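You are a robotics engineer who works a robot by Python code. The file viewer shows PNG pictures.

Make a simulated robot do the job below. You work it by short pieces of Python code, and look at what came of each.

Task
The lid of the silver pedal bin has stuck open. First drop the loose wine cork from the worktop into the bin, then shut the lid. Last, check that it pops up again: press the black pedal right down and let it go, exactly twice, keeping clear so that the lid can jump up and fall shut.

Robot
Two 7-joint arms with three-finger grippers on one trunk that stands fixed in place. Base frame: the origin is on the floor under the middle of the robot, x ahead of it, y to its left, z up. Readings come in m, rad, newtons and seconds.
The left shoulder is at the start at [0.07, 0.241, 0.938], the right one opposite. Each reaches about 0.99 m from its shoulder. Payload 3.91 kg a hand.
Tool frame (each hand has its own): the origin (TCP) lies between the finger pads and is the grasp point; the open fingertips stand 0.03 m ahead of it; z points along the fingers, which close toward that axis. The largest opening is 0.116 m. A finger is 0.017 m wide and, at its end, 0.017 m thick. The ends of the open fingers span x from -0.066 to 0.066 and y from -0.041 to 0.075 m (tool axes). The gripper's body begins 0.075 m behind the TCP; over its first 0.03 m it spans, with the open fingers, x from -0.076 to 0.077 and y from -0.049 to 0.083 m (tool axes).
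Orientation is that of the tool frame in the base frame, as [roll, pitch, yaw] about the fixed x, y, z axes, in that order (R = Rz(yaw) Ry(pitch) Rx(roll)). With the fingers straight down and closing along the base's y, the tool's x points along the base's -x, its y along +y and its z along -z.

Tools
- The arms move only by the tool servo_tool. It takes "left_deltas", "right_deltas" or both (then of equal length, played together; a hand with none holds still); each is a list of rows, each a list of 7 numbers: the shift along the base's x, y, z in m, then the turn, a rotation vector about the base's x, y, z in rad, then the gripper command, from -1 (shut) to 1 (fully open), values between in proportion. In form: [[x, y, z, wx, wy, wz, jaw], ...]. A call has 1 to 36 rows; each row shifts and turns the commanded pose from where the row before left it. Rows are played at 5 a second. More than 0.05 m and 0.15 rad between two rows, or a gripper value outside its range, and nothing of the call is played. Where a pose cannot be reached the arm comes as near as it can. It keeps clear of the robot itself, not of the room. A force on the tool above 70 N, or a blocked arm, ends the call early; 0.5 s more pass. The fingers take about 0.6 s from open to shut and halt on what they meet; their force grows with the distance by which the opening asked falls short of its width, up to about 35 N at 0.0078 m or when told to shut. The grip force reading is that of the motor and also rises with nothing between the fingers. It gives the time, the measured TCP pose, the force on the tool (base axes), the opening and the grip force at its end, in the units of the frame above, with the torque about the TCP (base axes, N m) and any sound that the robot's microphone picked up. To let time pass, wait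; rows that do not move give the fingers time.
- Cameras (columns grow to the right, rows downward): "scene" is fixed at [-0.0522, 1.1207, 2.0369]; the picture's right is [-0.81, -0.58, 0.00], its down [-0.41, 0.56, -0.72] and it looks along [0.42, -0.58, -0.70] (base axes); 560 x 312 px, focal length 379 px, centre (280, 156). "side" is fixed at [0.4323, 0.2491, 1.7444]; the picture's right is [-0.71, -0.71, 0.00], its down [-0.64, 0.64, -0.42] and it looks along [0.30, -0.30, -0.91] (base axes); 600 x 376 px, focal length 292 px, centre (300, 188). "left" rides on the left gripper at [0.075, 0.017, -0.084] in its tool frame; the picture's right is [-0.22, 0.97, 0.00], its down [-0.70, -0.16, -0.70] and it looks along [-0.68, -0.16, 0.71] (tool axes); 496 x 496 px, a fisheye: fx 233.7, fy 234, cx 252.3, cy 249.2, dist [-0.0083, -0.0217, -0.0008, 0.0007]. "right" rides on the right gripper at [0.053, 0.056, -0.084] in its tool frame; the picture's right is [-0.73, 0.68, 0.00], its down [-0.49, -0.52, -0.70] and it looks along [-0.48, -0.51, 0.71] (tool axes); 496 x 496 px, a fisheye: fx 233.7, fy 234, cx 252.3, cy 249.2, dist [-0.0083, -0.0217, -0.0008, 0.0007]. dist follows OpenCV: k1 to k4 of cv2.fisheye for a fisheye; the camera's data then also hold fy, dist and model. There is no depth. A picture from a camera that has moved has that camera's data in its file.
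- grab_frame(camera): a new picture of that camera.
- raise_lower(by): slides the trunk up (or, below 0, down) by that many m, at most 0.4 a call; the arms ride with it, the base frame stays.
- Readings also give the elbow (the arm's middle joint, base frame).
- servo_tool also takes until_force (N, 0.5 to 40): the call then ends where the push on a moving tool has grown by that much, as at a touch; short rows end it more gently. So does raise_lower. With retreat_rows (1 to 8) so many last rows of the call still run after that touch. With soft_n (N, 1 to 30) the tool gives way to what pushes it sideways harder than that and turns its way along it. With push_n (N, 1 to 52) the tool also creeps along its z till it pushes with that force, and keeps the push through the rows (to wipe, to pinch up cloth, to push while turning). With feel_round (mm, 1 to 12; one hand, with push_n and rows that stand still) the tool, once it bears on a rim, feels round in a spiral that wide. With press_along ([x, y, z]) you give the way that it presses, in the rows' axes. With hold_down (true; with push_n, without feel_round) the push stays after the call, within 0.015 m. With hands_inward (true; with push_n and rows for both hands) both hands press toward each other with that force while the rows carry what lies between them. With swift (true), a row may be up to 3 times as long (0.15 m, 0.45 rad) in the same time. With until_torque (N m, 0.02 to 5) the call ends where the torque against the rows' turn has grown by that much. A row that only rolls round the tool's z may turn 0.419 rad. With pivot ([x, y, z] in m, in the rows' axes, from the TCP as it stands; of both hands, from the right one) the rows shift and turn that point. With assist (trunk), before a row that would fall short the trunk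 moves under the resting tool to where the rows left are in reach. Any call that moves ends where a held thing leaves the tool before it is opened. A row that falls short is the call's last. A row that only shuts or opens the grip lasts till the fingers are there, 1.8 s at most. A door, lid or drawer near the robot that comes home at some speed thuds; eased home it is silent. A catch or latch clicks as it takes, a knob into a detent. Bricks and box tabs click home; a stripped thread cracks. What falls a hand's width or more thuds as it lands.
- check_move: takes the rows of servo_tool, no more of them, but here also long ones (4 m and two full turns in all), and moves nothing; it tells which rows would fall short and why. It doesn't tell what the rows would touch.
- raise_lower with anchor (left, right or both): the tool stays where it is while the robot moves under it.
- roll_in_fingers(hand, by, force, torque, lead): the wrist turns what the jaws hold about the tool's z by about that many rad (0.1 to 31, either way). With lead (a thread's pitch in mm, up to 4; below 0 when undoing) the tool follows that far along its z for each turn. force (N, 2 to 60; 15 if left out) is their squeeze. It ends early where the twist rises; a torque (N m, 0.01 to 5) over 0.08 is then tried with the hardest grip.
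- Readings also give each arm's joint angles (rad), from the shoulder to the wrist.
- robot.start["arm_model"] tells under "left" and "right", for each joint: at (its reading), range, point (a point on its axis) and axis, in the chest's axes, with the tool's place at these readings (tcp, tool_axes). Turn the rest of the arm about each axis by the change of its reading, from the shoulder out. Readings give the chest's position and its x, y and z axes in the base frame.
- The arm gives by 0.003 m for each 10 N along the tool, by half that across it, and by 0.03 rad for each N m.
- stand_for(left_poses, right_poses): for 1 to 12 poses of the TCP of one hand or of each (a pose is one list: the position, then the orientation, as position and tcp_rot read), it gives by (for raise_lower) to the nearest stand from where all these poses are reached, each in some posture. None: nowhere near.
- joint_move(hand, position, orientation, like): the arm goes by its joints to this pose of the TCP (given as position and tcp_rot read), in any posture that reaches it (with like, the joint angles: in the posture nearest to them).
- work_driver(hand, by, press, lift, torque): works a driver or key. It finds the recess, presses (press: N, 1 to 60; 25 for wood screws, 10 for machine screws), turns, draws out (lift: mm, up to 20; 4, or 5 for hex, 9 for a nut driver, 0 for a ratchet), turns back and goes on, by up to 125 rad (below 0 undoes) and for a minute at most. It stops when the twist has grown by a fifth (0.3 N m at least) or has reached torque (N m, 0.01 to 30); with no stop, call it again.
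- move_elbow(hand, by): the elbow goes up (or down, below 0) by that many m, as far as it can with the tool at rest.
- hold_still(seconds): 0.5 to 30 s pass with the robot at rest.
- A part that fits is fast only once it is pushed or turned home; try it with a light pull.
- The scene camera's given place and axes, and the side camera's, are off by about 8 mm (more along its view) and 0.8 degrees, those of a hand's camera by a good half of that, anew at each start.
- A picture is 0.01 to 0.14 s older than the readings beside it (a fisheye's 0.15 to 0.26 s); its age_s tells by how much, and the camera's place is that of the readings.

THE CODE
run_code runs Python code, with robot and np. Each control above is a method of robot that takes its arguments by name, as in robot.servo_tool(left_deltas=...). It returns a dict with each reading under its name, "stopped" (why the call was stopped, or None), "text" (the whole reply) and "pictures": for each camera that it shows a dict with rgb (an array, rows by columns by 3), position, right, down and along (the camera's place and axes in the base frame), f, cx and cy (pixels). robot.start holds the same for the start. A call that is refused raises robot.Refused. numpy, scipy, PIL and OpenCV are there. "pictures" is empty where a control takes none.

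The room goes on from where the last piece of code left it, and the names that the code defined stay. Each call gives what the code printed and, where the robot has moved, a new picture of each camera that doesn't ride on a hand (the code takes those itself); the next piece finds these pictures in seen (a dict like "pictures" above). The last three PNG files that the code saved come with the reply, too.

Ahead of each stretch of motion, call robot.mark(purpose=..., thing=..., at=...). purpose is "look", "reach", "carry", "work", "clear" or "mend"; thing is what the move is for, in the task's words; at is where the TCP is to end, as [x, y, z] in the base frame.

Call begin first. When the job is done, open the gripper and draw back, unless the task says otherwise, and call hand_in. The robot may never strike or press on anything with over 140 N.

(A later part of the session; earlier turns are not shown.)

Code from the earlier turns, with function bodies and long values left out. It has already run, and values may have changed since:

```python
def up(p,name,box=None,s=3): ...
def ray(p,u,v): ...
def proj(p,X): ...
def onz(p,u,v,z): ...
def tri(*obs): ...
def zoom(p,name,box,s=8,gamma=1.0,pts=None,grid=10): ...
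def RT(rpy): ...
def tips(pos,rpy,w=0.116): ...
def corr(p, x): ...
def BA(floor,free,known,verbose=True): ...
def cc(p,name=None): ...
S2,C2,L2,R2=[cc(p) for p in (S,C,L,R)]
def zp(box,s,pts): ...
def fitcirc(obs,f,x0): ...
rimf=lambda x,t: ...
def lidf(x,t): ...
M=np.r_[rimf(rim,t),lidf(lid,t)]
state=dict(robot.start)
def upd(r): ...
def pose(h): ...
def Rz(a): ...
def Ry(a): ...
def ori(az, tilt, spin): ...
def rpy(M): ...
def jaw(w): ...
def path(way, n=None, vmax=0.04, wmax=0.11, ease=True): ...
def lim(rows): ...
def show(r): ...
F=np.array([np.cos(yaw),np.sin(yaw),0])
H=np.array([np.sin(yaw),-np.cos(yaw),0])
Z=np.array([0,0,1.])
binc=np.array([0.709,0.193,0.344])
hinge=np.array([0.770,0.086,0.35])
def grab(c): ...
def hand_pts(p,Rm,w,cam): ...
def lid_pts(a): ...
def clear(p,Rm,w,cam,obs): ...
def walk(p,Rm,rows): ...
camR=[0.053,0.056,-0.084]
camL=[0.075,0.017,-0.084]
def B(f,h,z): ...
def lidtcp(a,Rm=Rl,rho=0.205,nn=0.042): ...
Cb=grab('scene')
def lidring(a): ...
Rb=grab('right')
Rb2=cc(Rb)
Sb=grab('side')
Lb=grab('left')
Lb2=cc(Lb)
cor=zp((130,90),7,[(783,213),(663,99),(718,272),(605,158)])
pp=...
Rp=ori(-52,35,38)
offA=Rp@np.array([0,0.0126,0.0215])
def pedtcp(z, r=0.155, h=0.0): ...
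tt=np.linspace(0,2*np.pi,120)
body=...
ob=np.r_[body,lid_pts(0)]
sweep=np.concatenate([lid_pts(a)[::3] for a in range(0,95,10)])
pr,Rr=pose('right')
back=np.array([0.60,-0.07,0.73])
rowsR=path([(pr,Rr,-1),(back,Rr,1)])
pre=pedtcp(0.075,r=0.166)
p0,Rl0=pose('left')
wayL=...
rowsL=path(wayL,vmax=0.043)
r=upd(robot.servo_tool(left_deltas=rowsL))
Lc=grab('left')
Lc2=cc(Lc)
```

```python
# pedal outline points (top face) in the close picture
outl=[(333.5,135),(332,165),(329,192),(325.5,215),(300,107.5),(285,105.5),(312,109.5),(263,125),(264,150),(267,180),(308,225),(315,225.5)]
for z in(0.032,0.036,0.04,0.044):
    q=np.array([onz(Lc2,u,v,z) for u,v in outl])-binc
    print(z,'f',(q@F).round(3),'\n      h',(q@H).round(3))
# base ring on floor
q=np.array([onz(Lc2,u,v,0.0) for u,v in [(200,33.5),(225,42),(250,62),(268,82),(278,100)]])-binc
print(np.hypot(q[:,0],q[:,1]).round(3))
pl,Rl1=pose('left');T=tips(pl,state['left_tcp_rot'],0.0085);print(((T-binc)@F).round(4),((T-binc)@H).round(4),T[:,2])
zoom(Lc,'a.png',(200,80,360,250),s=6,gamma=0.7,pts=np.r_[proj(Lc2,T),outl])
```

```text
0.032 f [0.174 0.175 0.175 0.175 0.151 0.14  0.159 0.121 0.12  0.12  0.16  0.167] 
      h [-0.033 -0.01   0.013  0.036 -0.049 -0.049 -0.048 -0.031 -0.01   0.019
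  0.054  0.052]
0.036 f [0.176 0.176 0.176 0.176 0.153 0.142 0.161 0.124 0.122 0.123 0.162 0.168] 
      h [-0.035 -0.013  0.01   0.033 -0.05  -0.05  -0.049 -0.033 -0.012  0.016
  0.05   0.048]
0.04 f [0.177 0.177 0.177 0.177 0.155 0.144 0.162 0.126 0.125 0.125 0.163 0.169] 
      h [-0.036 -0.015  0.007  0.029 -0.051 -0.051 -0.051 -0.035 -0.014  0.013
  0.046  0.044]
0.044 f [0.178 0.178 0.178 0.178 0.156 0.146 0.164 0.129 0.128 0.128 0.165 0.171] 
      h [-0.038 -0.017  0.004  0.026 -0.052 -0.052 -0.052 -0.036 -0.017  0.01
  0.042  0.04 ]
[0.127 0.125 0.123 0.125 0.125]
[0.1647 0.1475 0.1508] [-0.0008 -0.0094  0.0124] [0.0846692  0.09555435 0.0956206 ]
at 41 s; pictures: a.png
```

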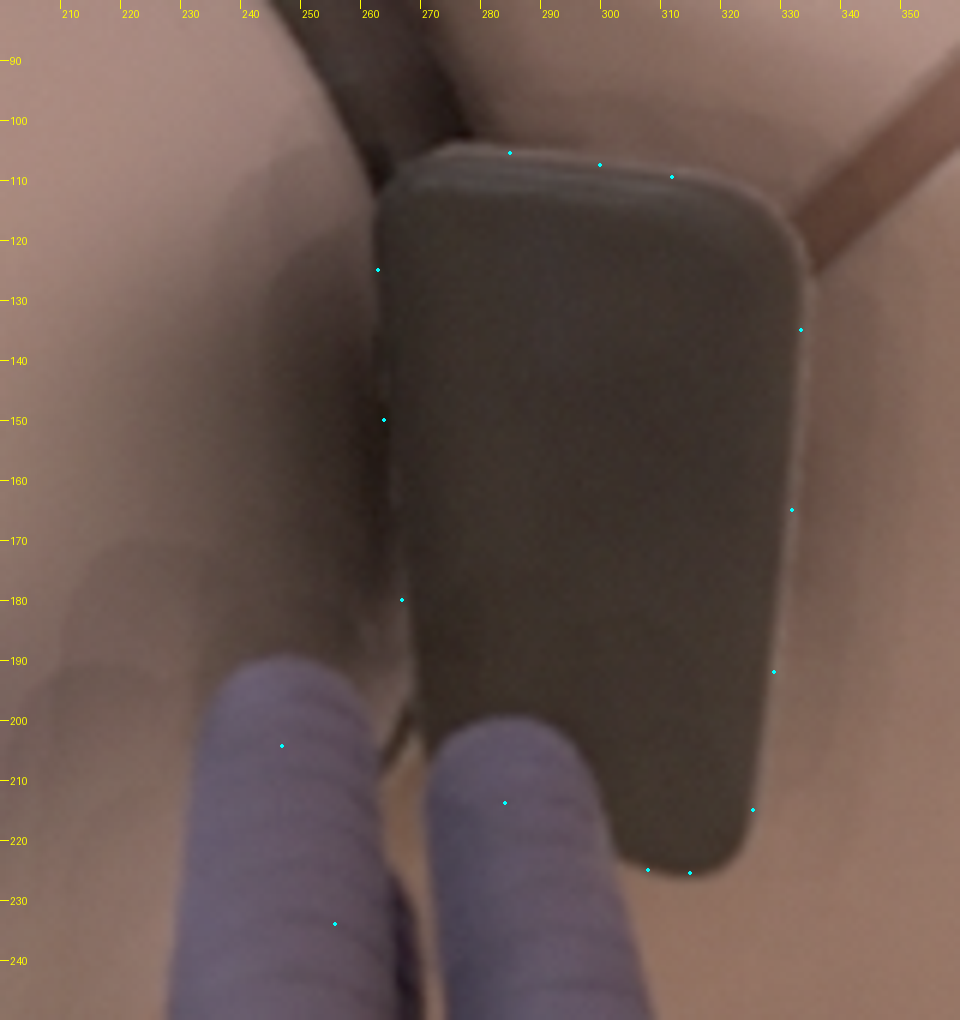

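```python
pl,Rl1=pose('left')
a=pedtcp(0.046,r=0.158);b=pedtcp(0.020,r=0.158)
rows=path([(pl,Rl1,-1),(a,Rp,-1)],n=2)+path([(a,Rp,-1),(b,Rp,-1)],n=4)+[[0,0,0,0,0,0,-1]]*2
robot.mark(purpose='work',thing='black pedal',at=pedtcp(0.014,r=0.158).tolist())
r=upd(robot.servo_tool(left_deltas=rows));show(r)
def tipz():
    T=tips(state['left_position'],state['left_tcp_rot'],0.0085);return ((T[0]-binc)@F).round(4),(T[0,2]-0.0085).round(4)
print(tipz())
def look():
    global Lc,Lc2,Cb,Sb
    Cb=grab('scene');Sb=grab('side');Lc=grab('left');Lc2=cc(Lc)
    tabs=np.array([hinge+0.268*(np.cos(a)*F+np.sin(a)*Z) for a in np.radians(np.arange(0,100,10))])
    zoom(Lc,'a.png',(130,20,400,290),s=3,gamma=0.7,grid=20)
    zoom(Cb,'b.png',(225,165,315,300),s=6,gamma=0.7,pts=proj(C2,np.r_[tabs,M[:60]]))
    zoom(Sb,'c.png',(220,210,320,340),s=6,gamma=0.7,pts=proj(S2,np.r_[tabs,M[:60]]))
look()
```

```text
time_s: 42.5
left_position: [0.63, 0.3322, 0.0567]
left_tcp_rot: [-2.523, 0.006, -2.479]
left_wrist_force: [0.0, -1.0, 10.3]
left_mean force: [-1.11, -0.76, 12.03]
left_torque: [-0.05, -0.02, -0.03]
left_gripper_width: 0.0085
left_finger_force: 34.9
left_joint angles: [1.812, 0.757, 0.312, 1.525, 0.634, -0.333, -0.466]
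left_elbow: [0.3458, 0.4865, 0.572]
right_position: [0.6014, -0.0704, 0.7301]
right_tcp_rot: [-2.72, 0.621, -1.643]
right_wrist_force: [-0.1, 0.1, -0.1]
right_mean force: [0.01, -0.21, 0.37]
right_torque: [0.02, 0.0, -0.02]
right_gripper_width: 0.1159
right_finger_force: 0.1
right_joint angles: [2.777, 0.6, 0.876, 1.649, -0.284, -1.119, -0.33]
right_elbow: [0.2048, -0.4301, 0.8291]
left joints allow a turn about the tool's z of: [3.84, -3.84]
trunk travel left (down, up): [-0.075, 0.765]
chest position: [0.002, 0.0003, 0.5366]
chest axes: [[1.0, -0.0002, -0.0028], [0.0002, 1.0, -0.0002], [0.0028, 0.0002, 1.0]]
heard: click
(np.float64(0.158), np.float64(0.0233))
at 43 s; pictures: scene, side, a.png, b.png, c.png
```

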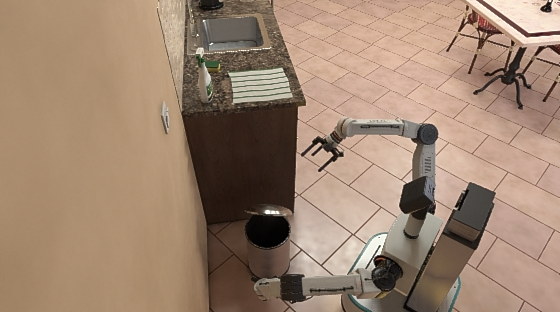

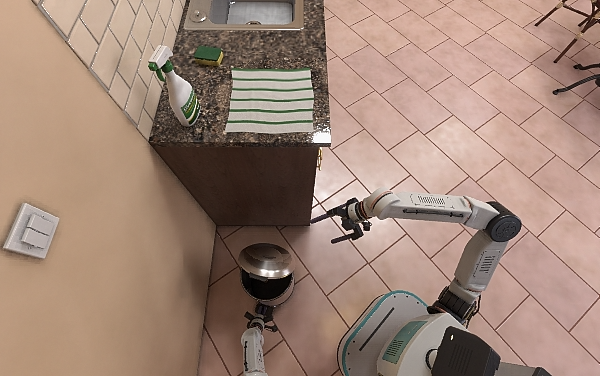

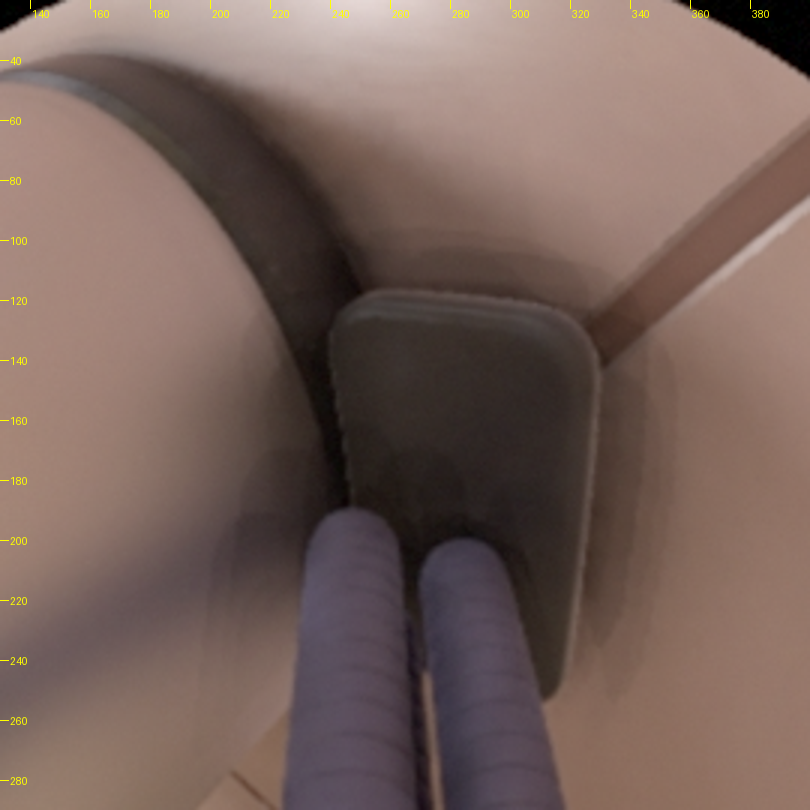

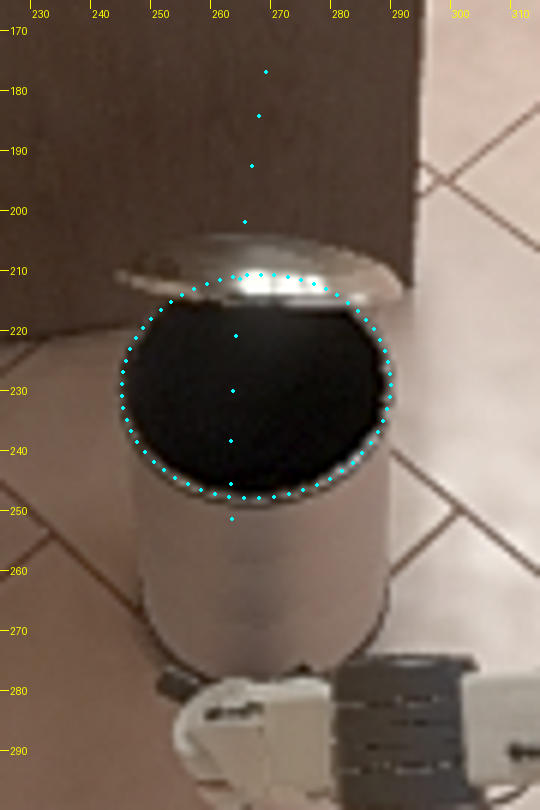

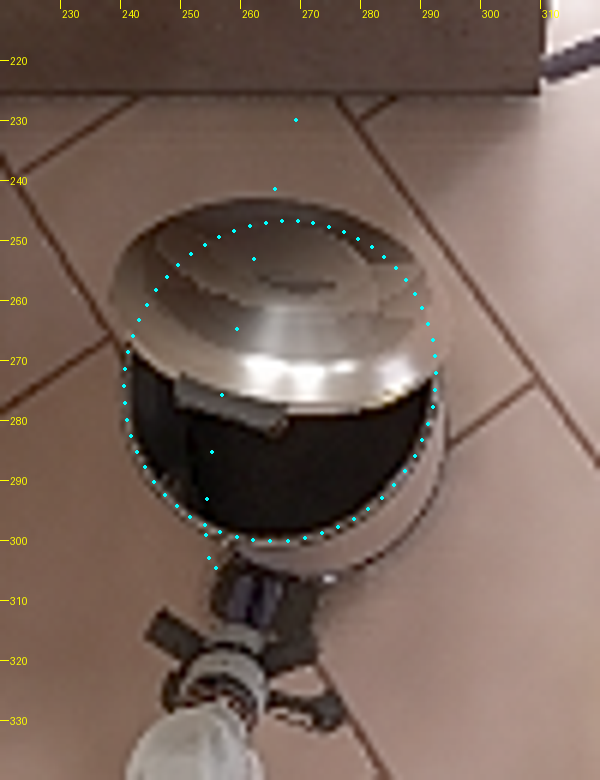

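```python
rows=[[0,0,-0.003,0,0,0,-1]]*3+[[0,0,0,0,0,0,-1]]*2
r=upd(robot.servo_tool(left_deltas=rows));print(r['stopped'],r['left_position'],r['left_wrist_force'],r.get('left_mean force'),[l for l in r['text'].split('\n') if 'heard' in l])
print(tipz());look()
```

```text
None [0.6308, 0.3328, 0.049] [0.2, -2.4, 9.2] [1.23, -2.24, 9.99] []
(np.float64(0.158), np.float64(0.0156))
at 46 s; pictures: scene, side, a.png, b.png, c.png
```

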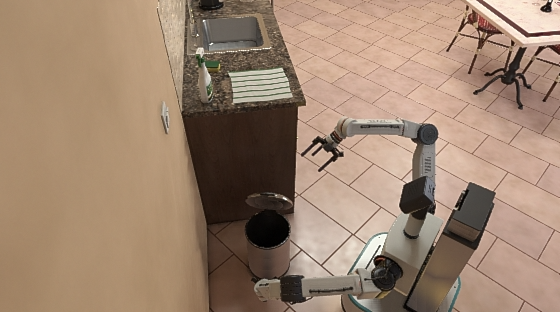

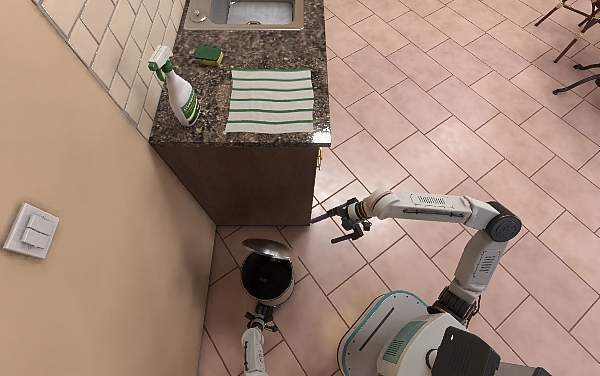

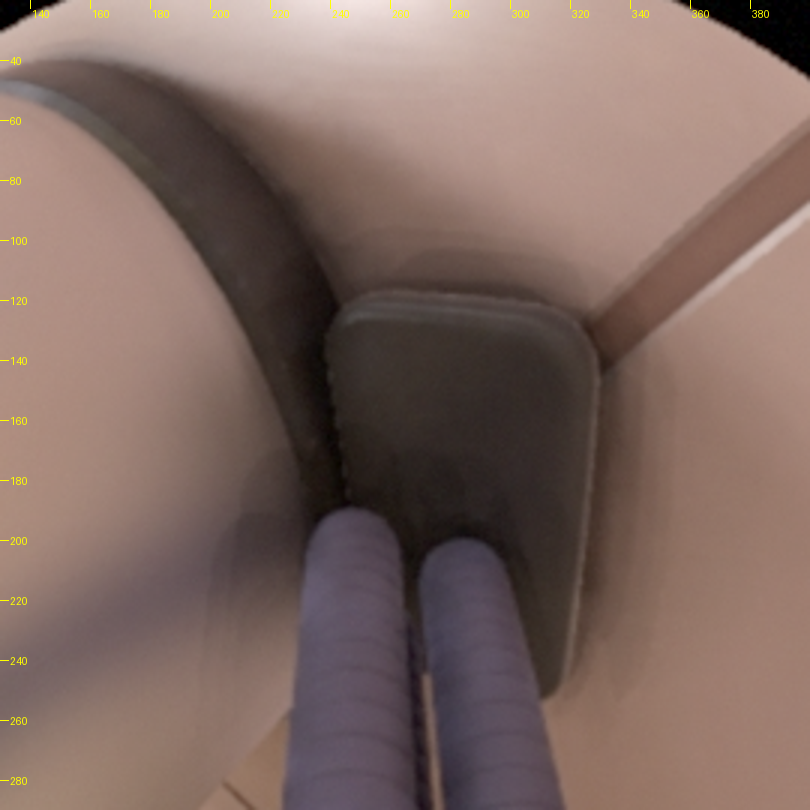

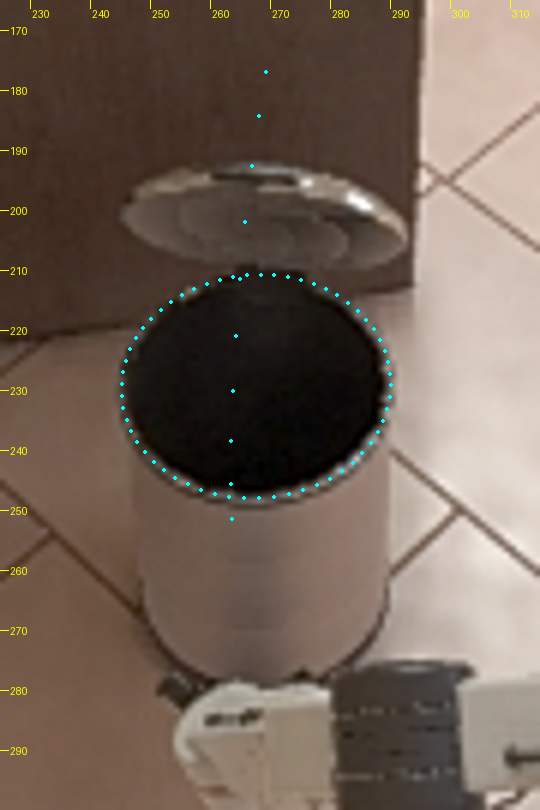

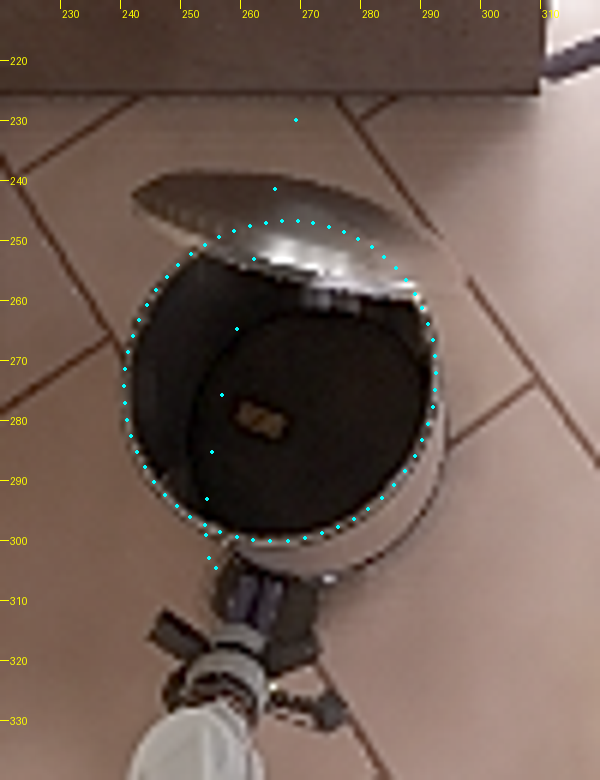

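```python
rows=[[0,0,-0.0033,0,0,0,-1]]*2+[[0,0,0,0,0,0,-1]]*2
r=upd(robot.servo_tool(left_deltas=rows));print(r['stopped'],r['left_position'],r['left_wrist_force'],r.get('left_mean force'),[l for l in r['text'].split('\n') if 'heard' in l])
print(tipz());look()
```

```text
None [0.6308, 0.3329, 0.0488] [-4.6, -1.4, 23.3] [-3.57, -1.66, 23.61] []
(np.float64(0.1581), np.float64(0.0154))
at 49 s; pictures: scene, side, a.png, b.png, c.png
```

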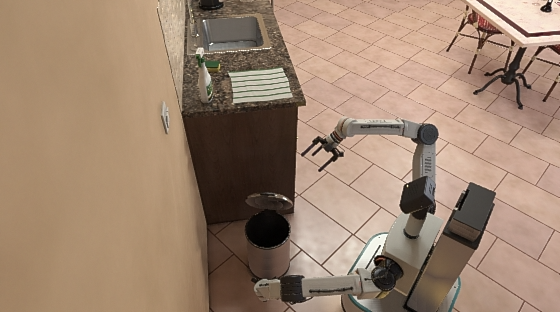

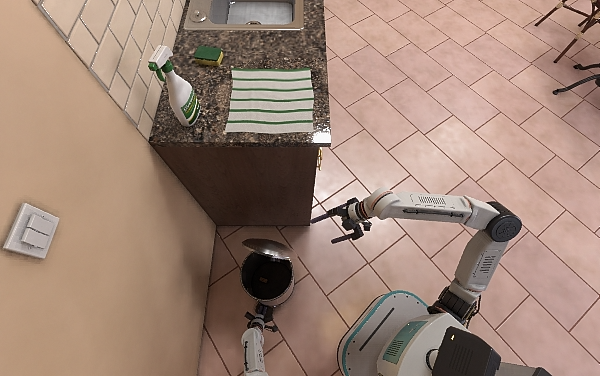

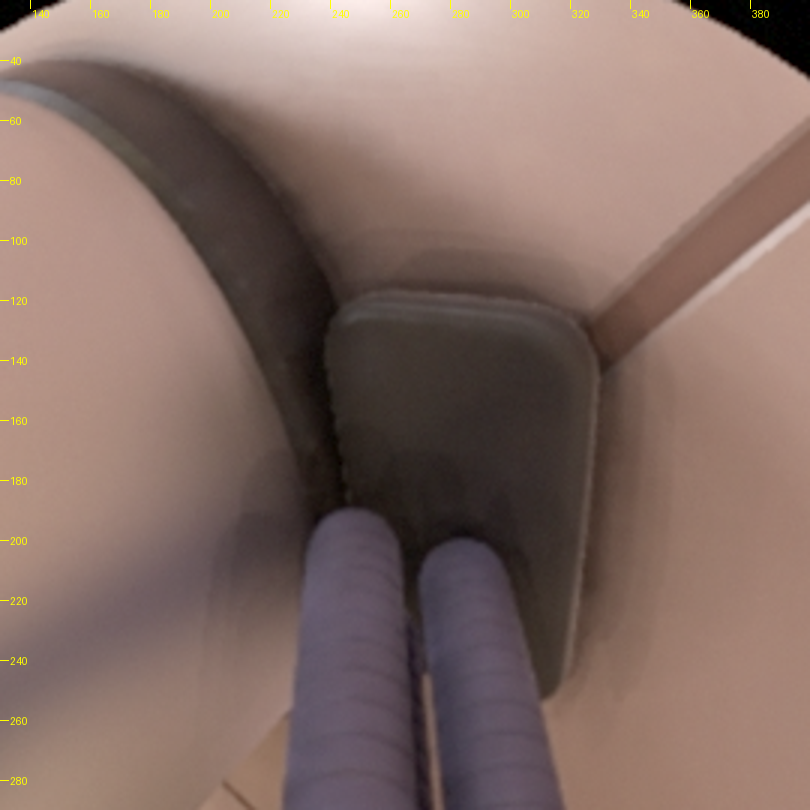

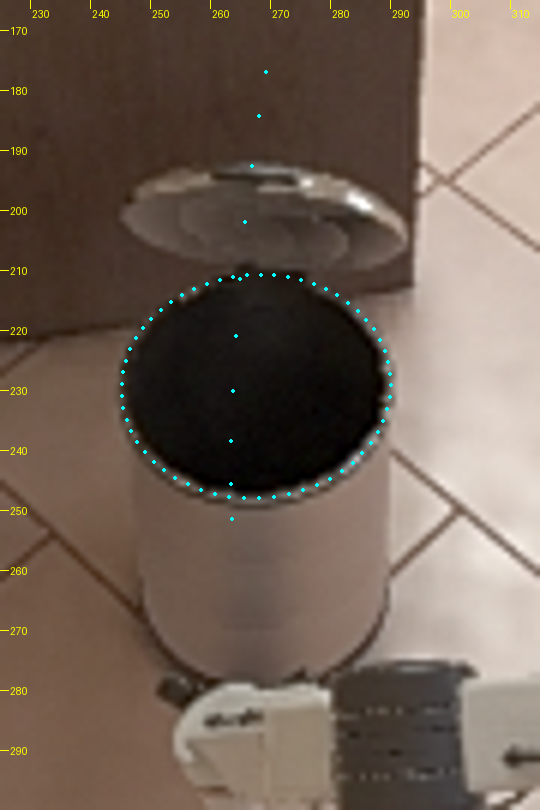

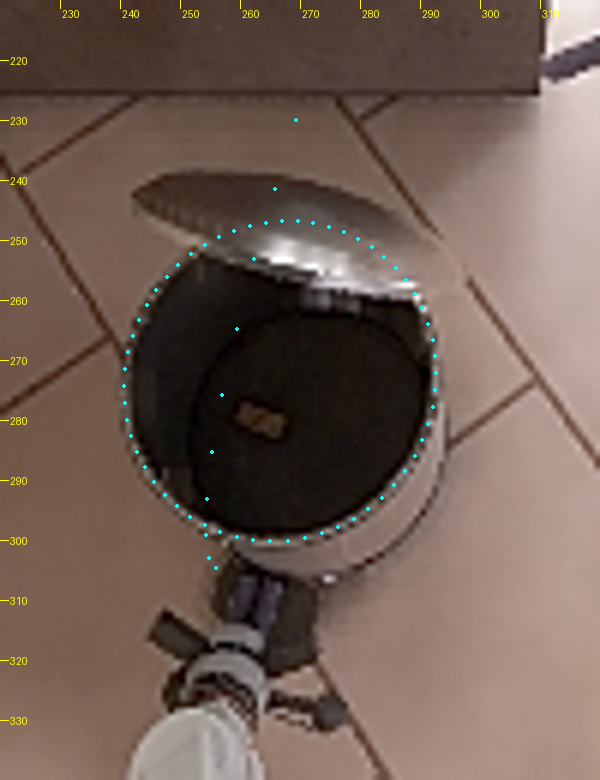

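```python
robot.mark(purpose='work',thing='black pedal',at=pedtcp(0.054,r=0.158).tolist())
rows=[[0,0,dz,0,0,0,-1] for dz in(0.012,0.016,0.014,0.008)]+[[0,0,0,0,0,0,-1]]*4
r=upd(robot.servo_tool(left_deltas=rows));print(r['stopped'],r['left_position'],r['left_wrist_force'],r.get('left_mean force'),[l for l in r['text'].split('\n') if 'heard' in l])
print(tipz());look()
```

```text
None [0.6294, 0.3333, 0.0873] [0.5, -0.3, 0.1] [-0.02, 0.21, 0.31] ['heard: thud']
(np.float64(0.1593), np.float64(0.0539))
at 52 s; pictures: scene, side, a.png, b.png, c.png
```

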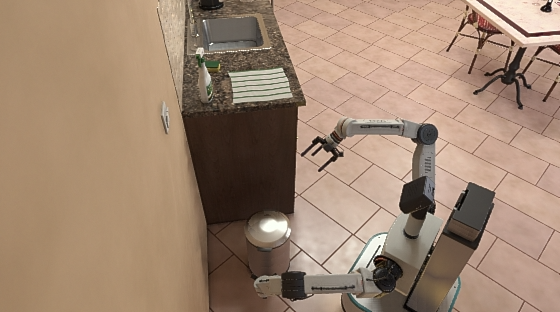

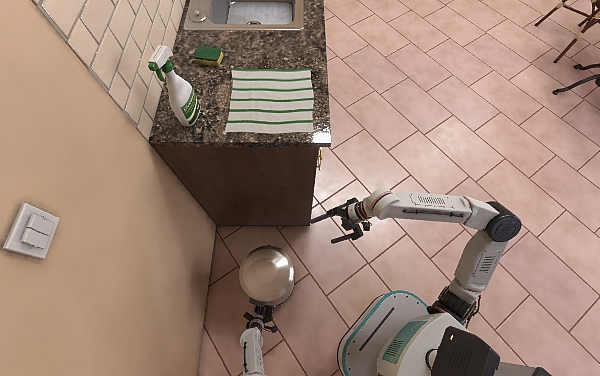

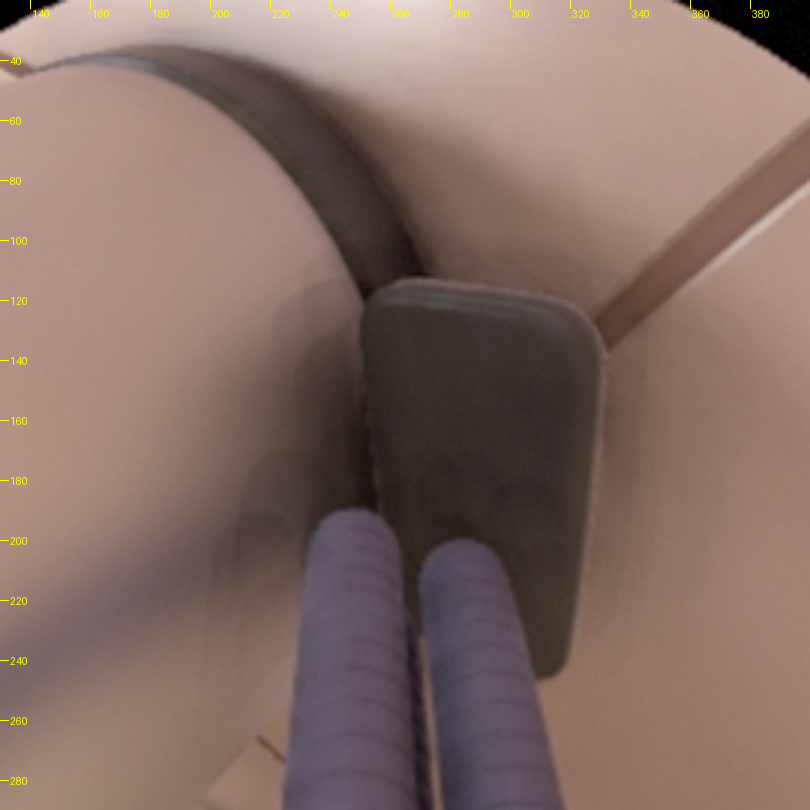

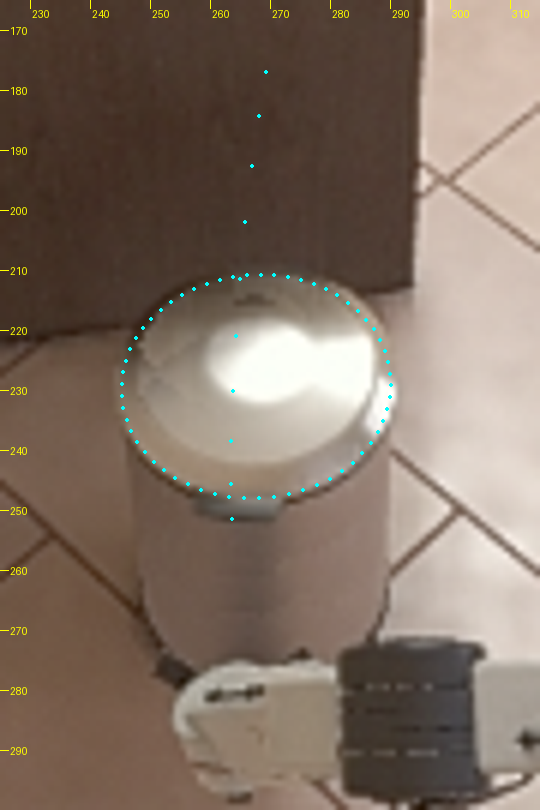

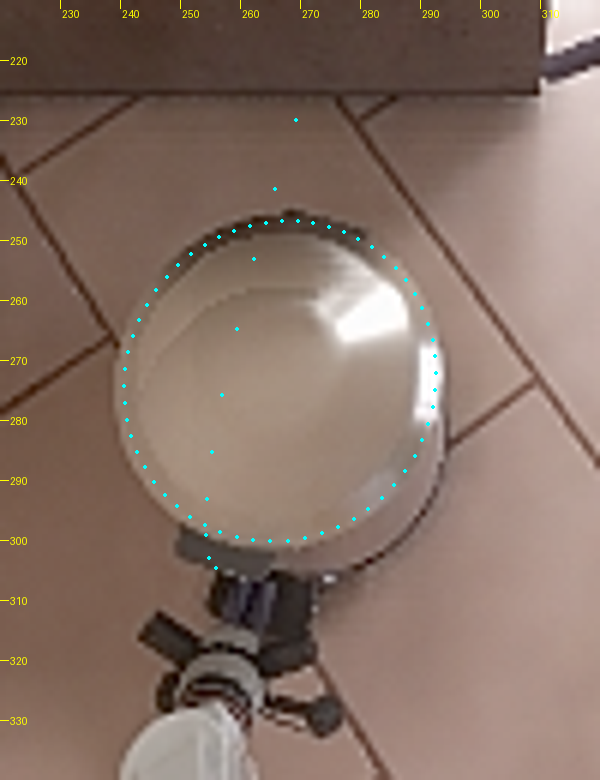

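```python
robot.mark(purpose='work',thing='black pedal',at=pedtcp(0.0154,r=0.158).tolist())
rows=[[0,0,-dz,0,0,0,-1] for dz in(0.008,0.009,0.008,0.008,0.007,0.005,0.004)]+[[0,0,0,0,0,0,-1]]*2
r=upd(robot.servo_tool(left_deltas=rows));print(r['stopped'],r['left_position'],r['left_wrist_force'],r.get('left_mean force'),[l for l in r['text'].split('\n') if 'heard' in l])
print(tipz());look()
```

```text
None [0.6287, 0.3342, 0.0479] [-7.1, 1.3, 23.9] [-6.99, 1.17, 23.37] ['heard: click']
(np.float64(0.1604), np.float64(0.0145))
at 54 s; pictures: scene, side, a.png, b.png, c.png
```

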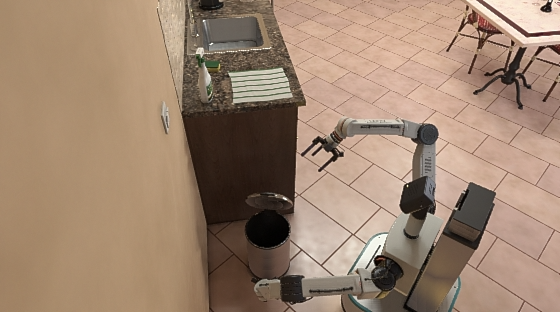

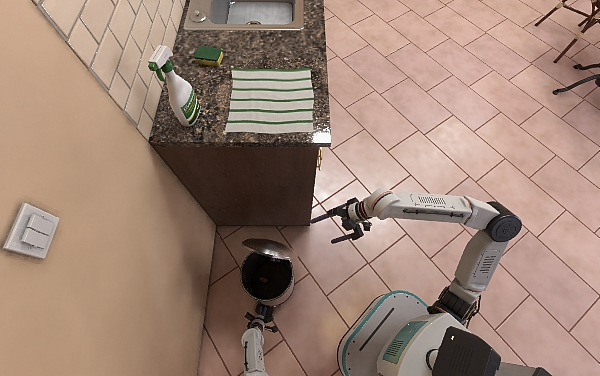

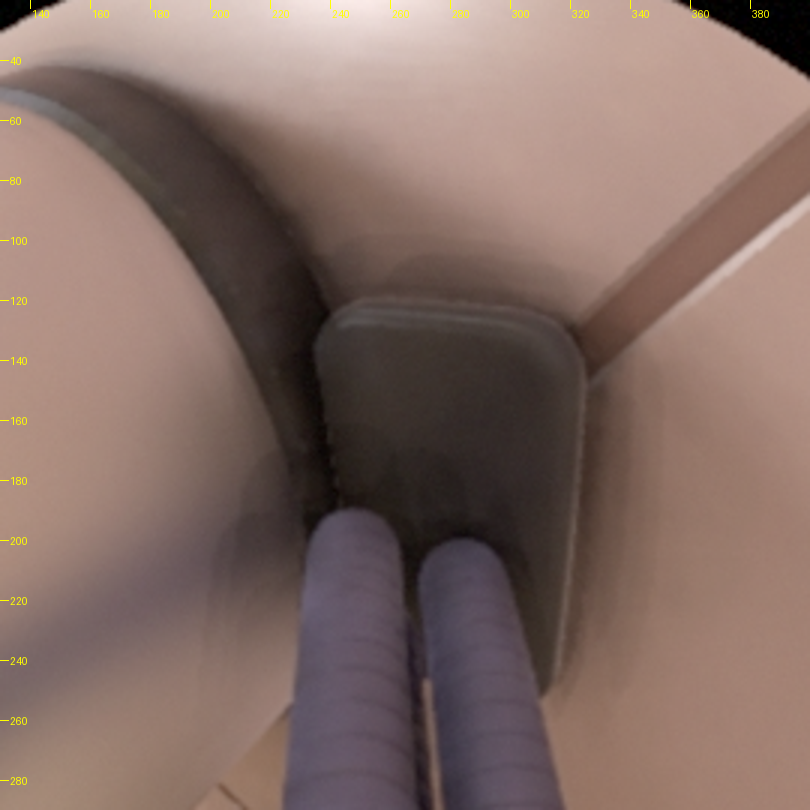

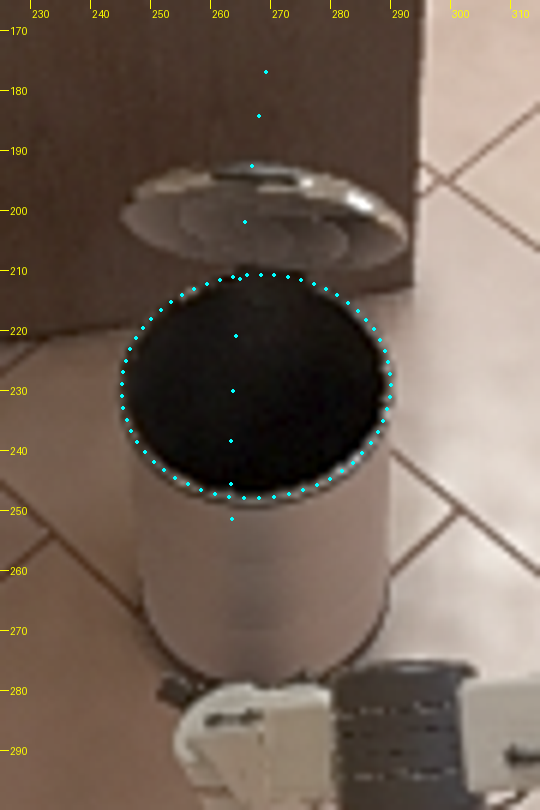

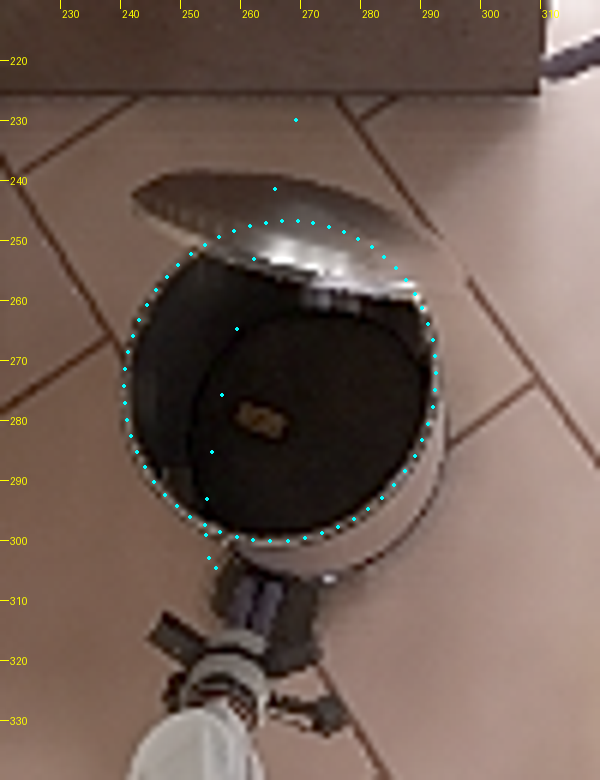

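```python
pl,Rl1=pose('left')
s0=pl+[0,0,0.04]
end=np.array([0.555,0.425,0.26])
rel=[[0,0,dz,0,0,0,-1] for dz in(0.012,0.016,0.02)]
mid=s0+np.array([-0.022,0.030,0.05])
go=path([(s0,Rl1,-1),(mid,Rl1,-0.8),(end,Rl1,1)],n=6,ease=False)
last=np.array(go[-1]);go[-1]=list(last[:6]*0.7)+[1];go.append(list(last[:6]*0.3)+[1])
rows=rel+go;print(lim(rows))
cl=[clear(p,Rm,w,camL,np.r_[body,sweep]).min().round(3) for p,Rm,w in walk(pl-[0,0,0.008],Rl1,rows)];print(cl)
c=robot.check_move(left_deltas=rows);print(c['text'])
if 'every row' in c['text'] and min(cl[3:])>0.012:
    robot.mark(purpose='clear',thing='black pedal',at=end.tolist())
    r=upd(robot.servo_tool(left_deltas=rows));show(r)
    look()
    zoom(Lc,'a.png',(0,0,496,496),s=2,gamma=0.7,grid=50,pts=proj(Lc2,pp))
```

```text
(10, np.float64(0.0347), np.float64(0.0))
[np.float64(0.014), np.float64(0.014), np.float64(0.014), np.float64(0.034), np.float64(0.051), np.float64(0.066), np.float64(0.08), np.float64(0.095), np.float64(0.104), np.float64(0.109)]
every row is in reach
time_s: 58.3
left_position: [0.5564, 0.4242, 0.259]
left_tcp_rot: [-2.523, -0.004, -2.473]
left_wrist_force: [-0.3, 0.4, 0.3]
left_torque: [-0.02, 0.04, 0.02]
left_gripper_width: 0.1159
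left_finger_force: 0.0
left_joint angles: [2.604, 0.749, -0.304, 1.869, 0.571, -0.6, -0.243]
left_elbow: [0.233, 0.5002, 0.7518]
right_position: [0.6016, -0.0676, 0.731]
right_tcp_rot: [-2.724, 0.619, -1.644]
right_wrist_force: [-0.5, 0.6, -0.4]
right_torque: [-0.01, 0.03, 0.0]
right_gripper_width: 0.1159
right_finger_force: 0.1
right_joint angles: [2.777, 0.6, 0.874, 1.653, -0.286, -1.114, -0.33]
right_elbow: [0.2045, -0.4247, 0.829]
left joints allow a turn about the tool's z of: [4.014, -3.491]
trunk travel left (down, up): [-0.075, 0.765]
chest position: [0.0019, 0.0003, 0.5386]
chest axes: [[1.0, 0.0, -0.0032], [0.0, 1.0, -0.0009], [0.0032, 0.0009, 1.0]]
heard: thud
at 58 s; pictures: scene, side, b.png, c.png, a.png
```

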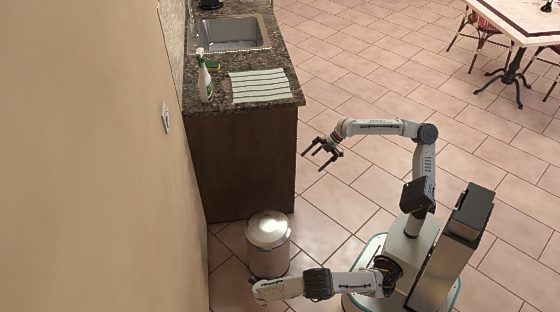

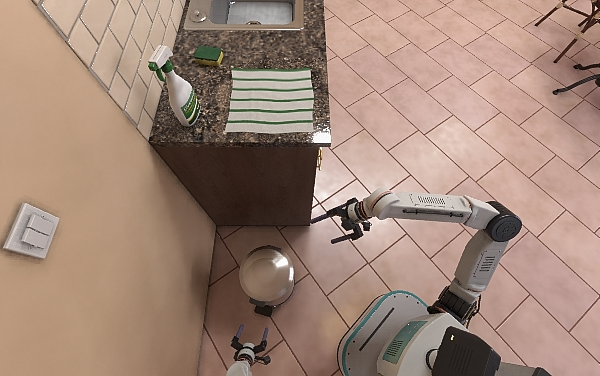

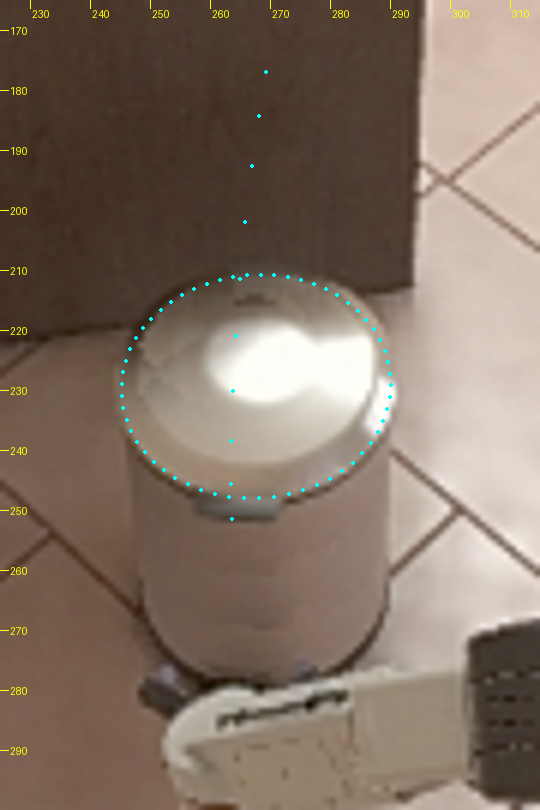

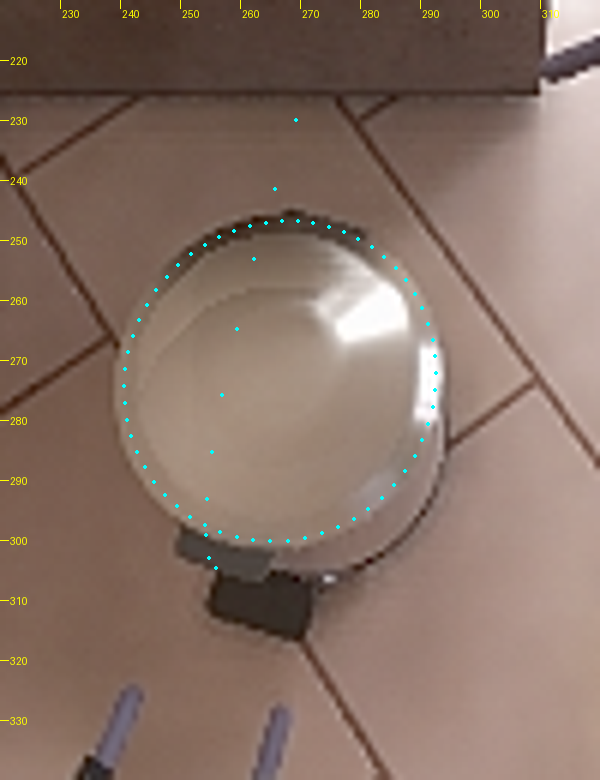

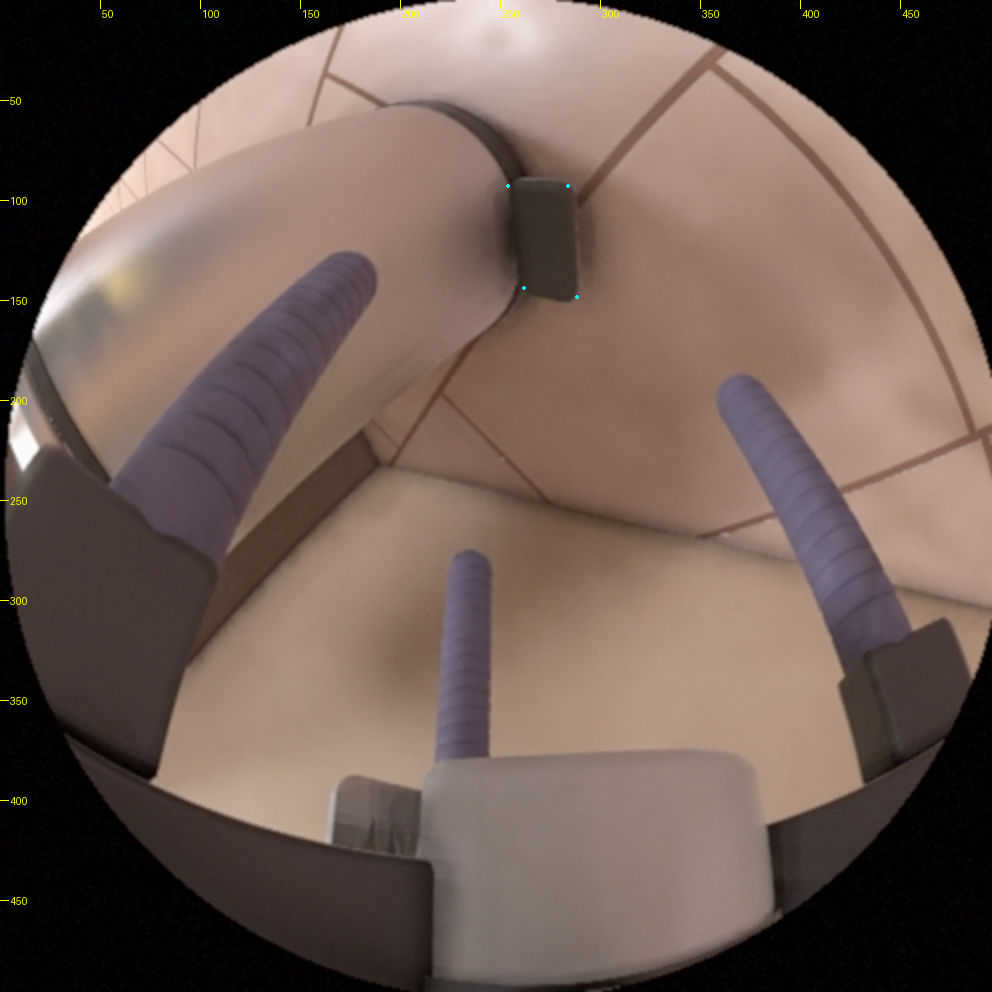

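Request:
hand_in()

```text
Handed in.
```

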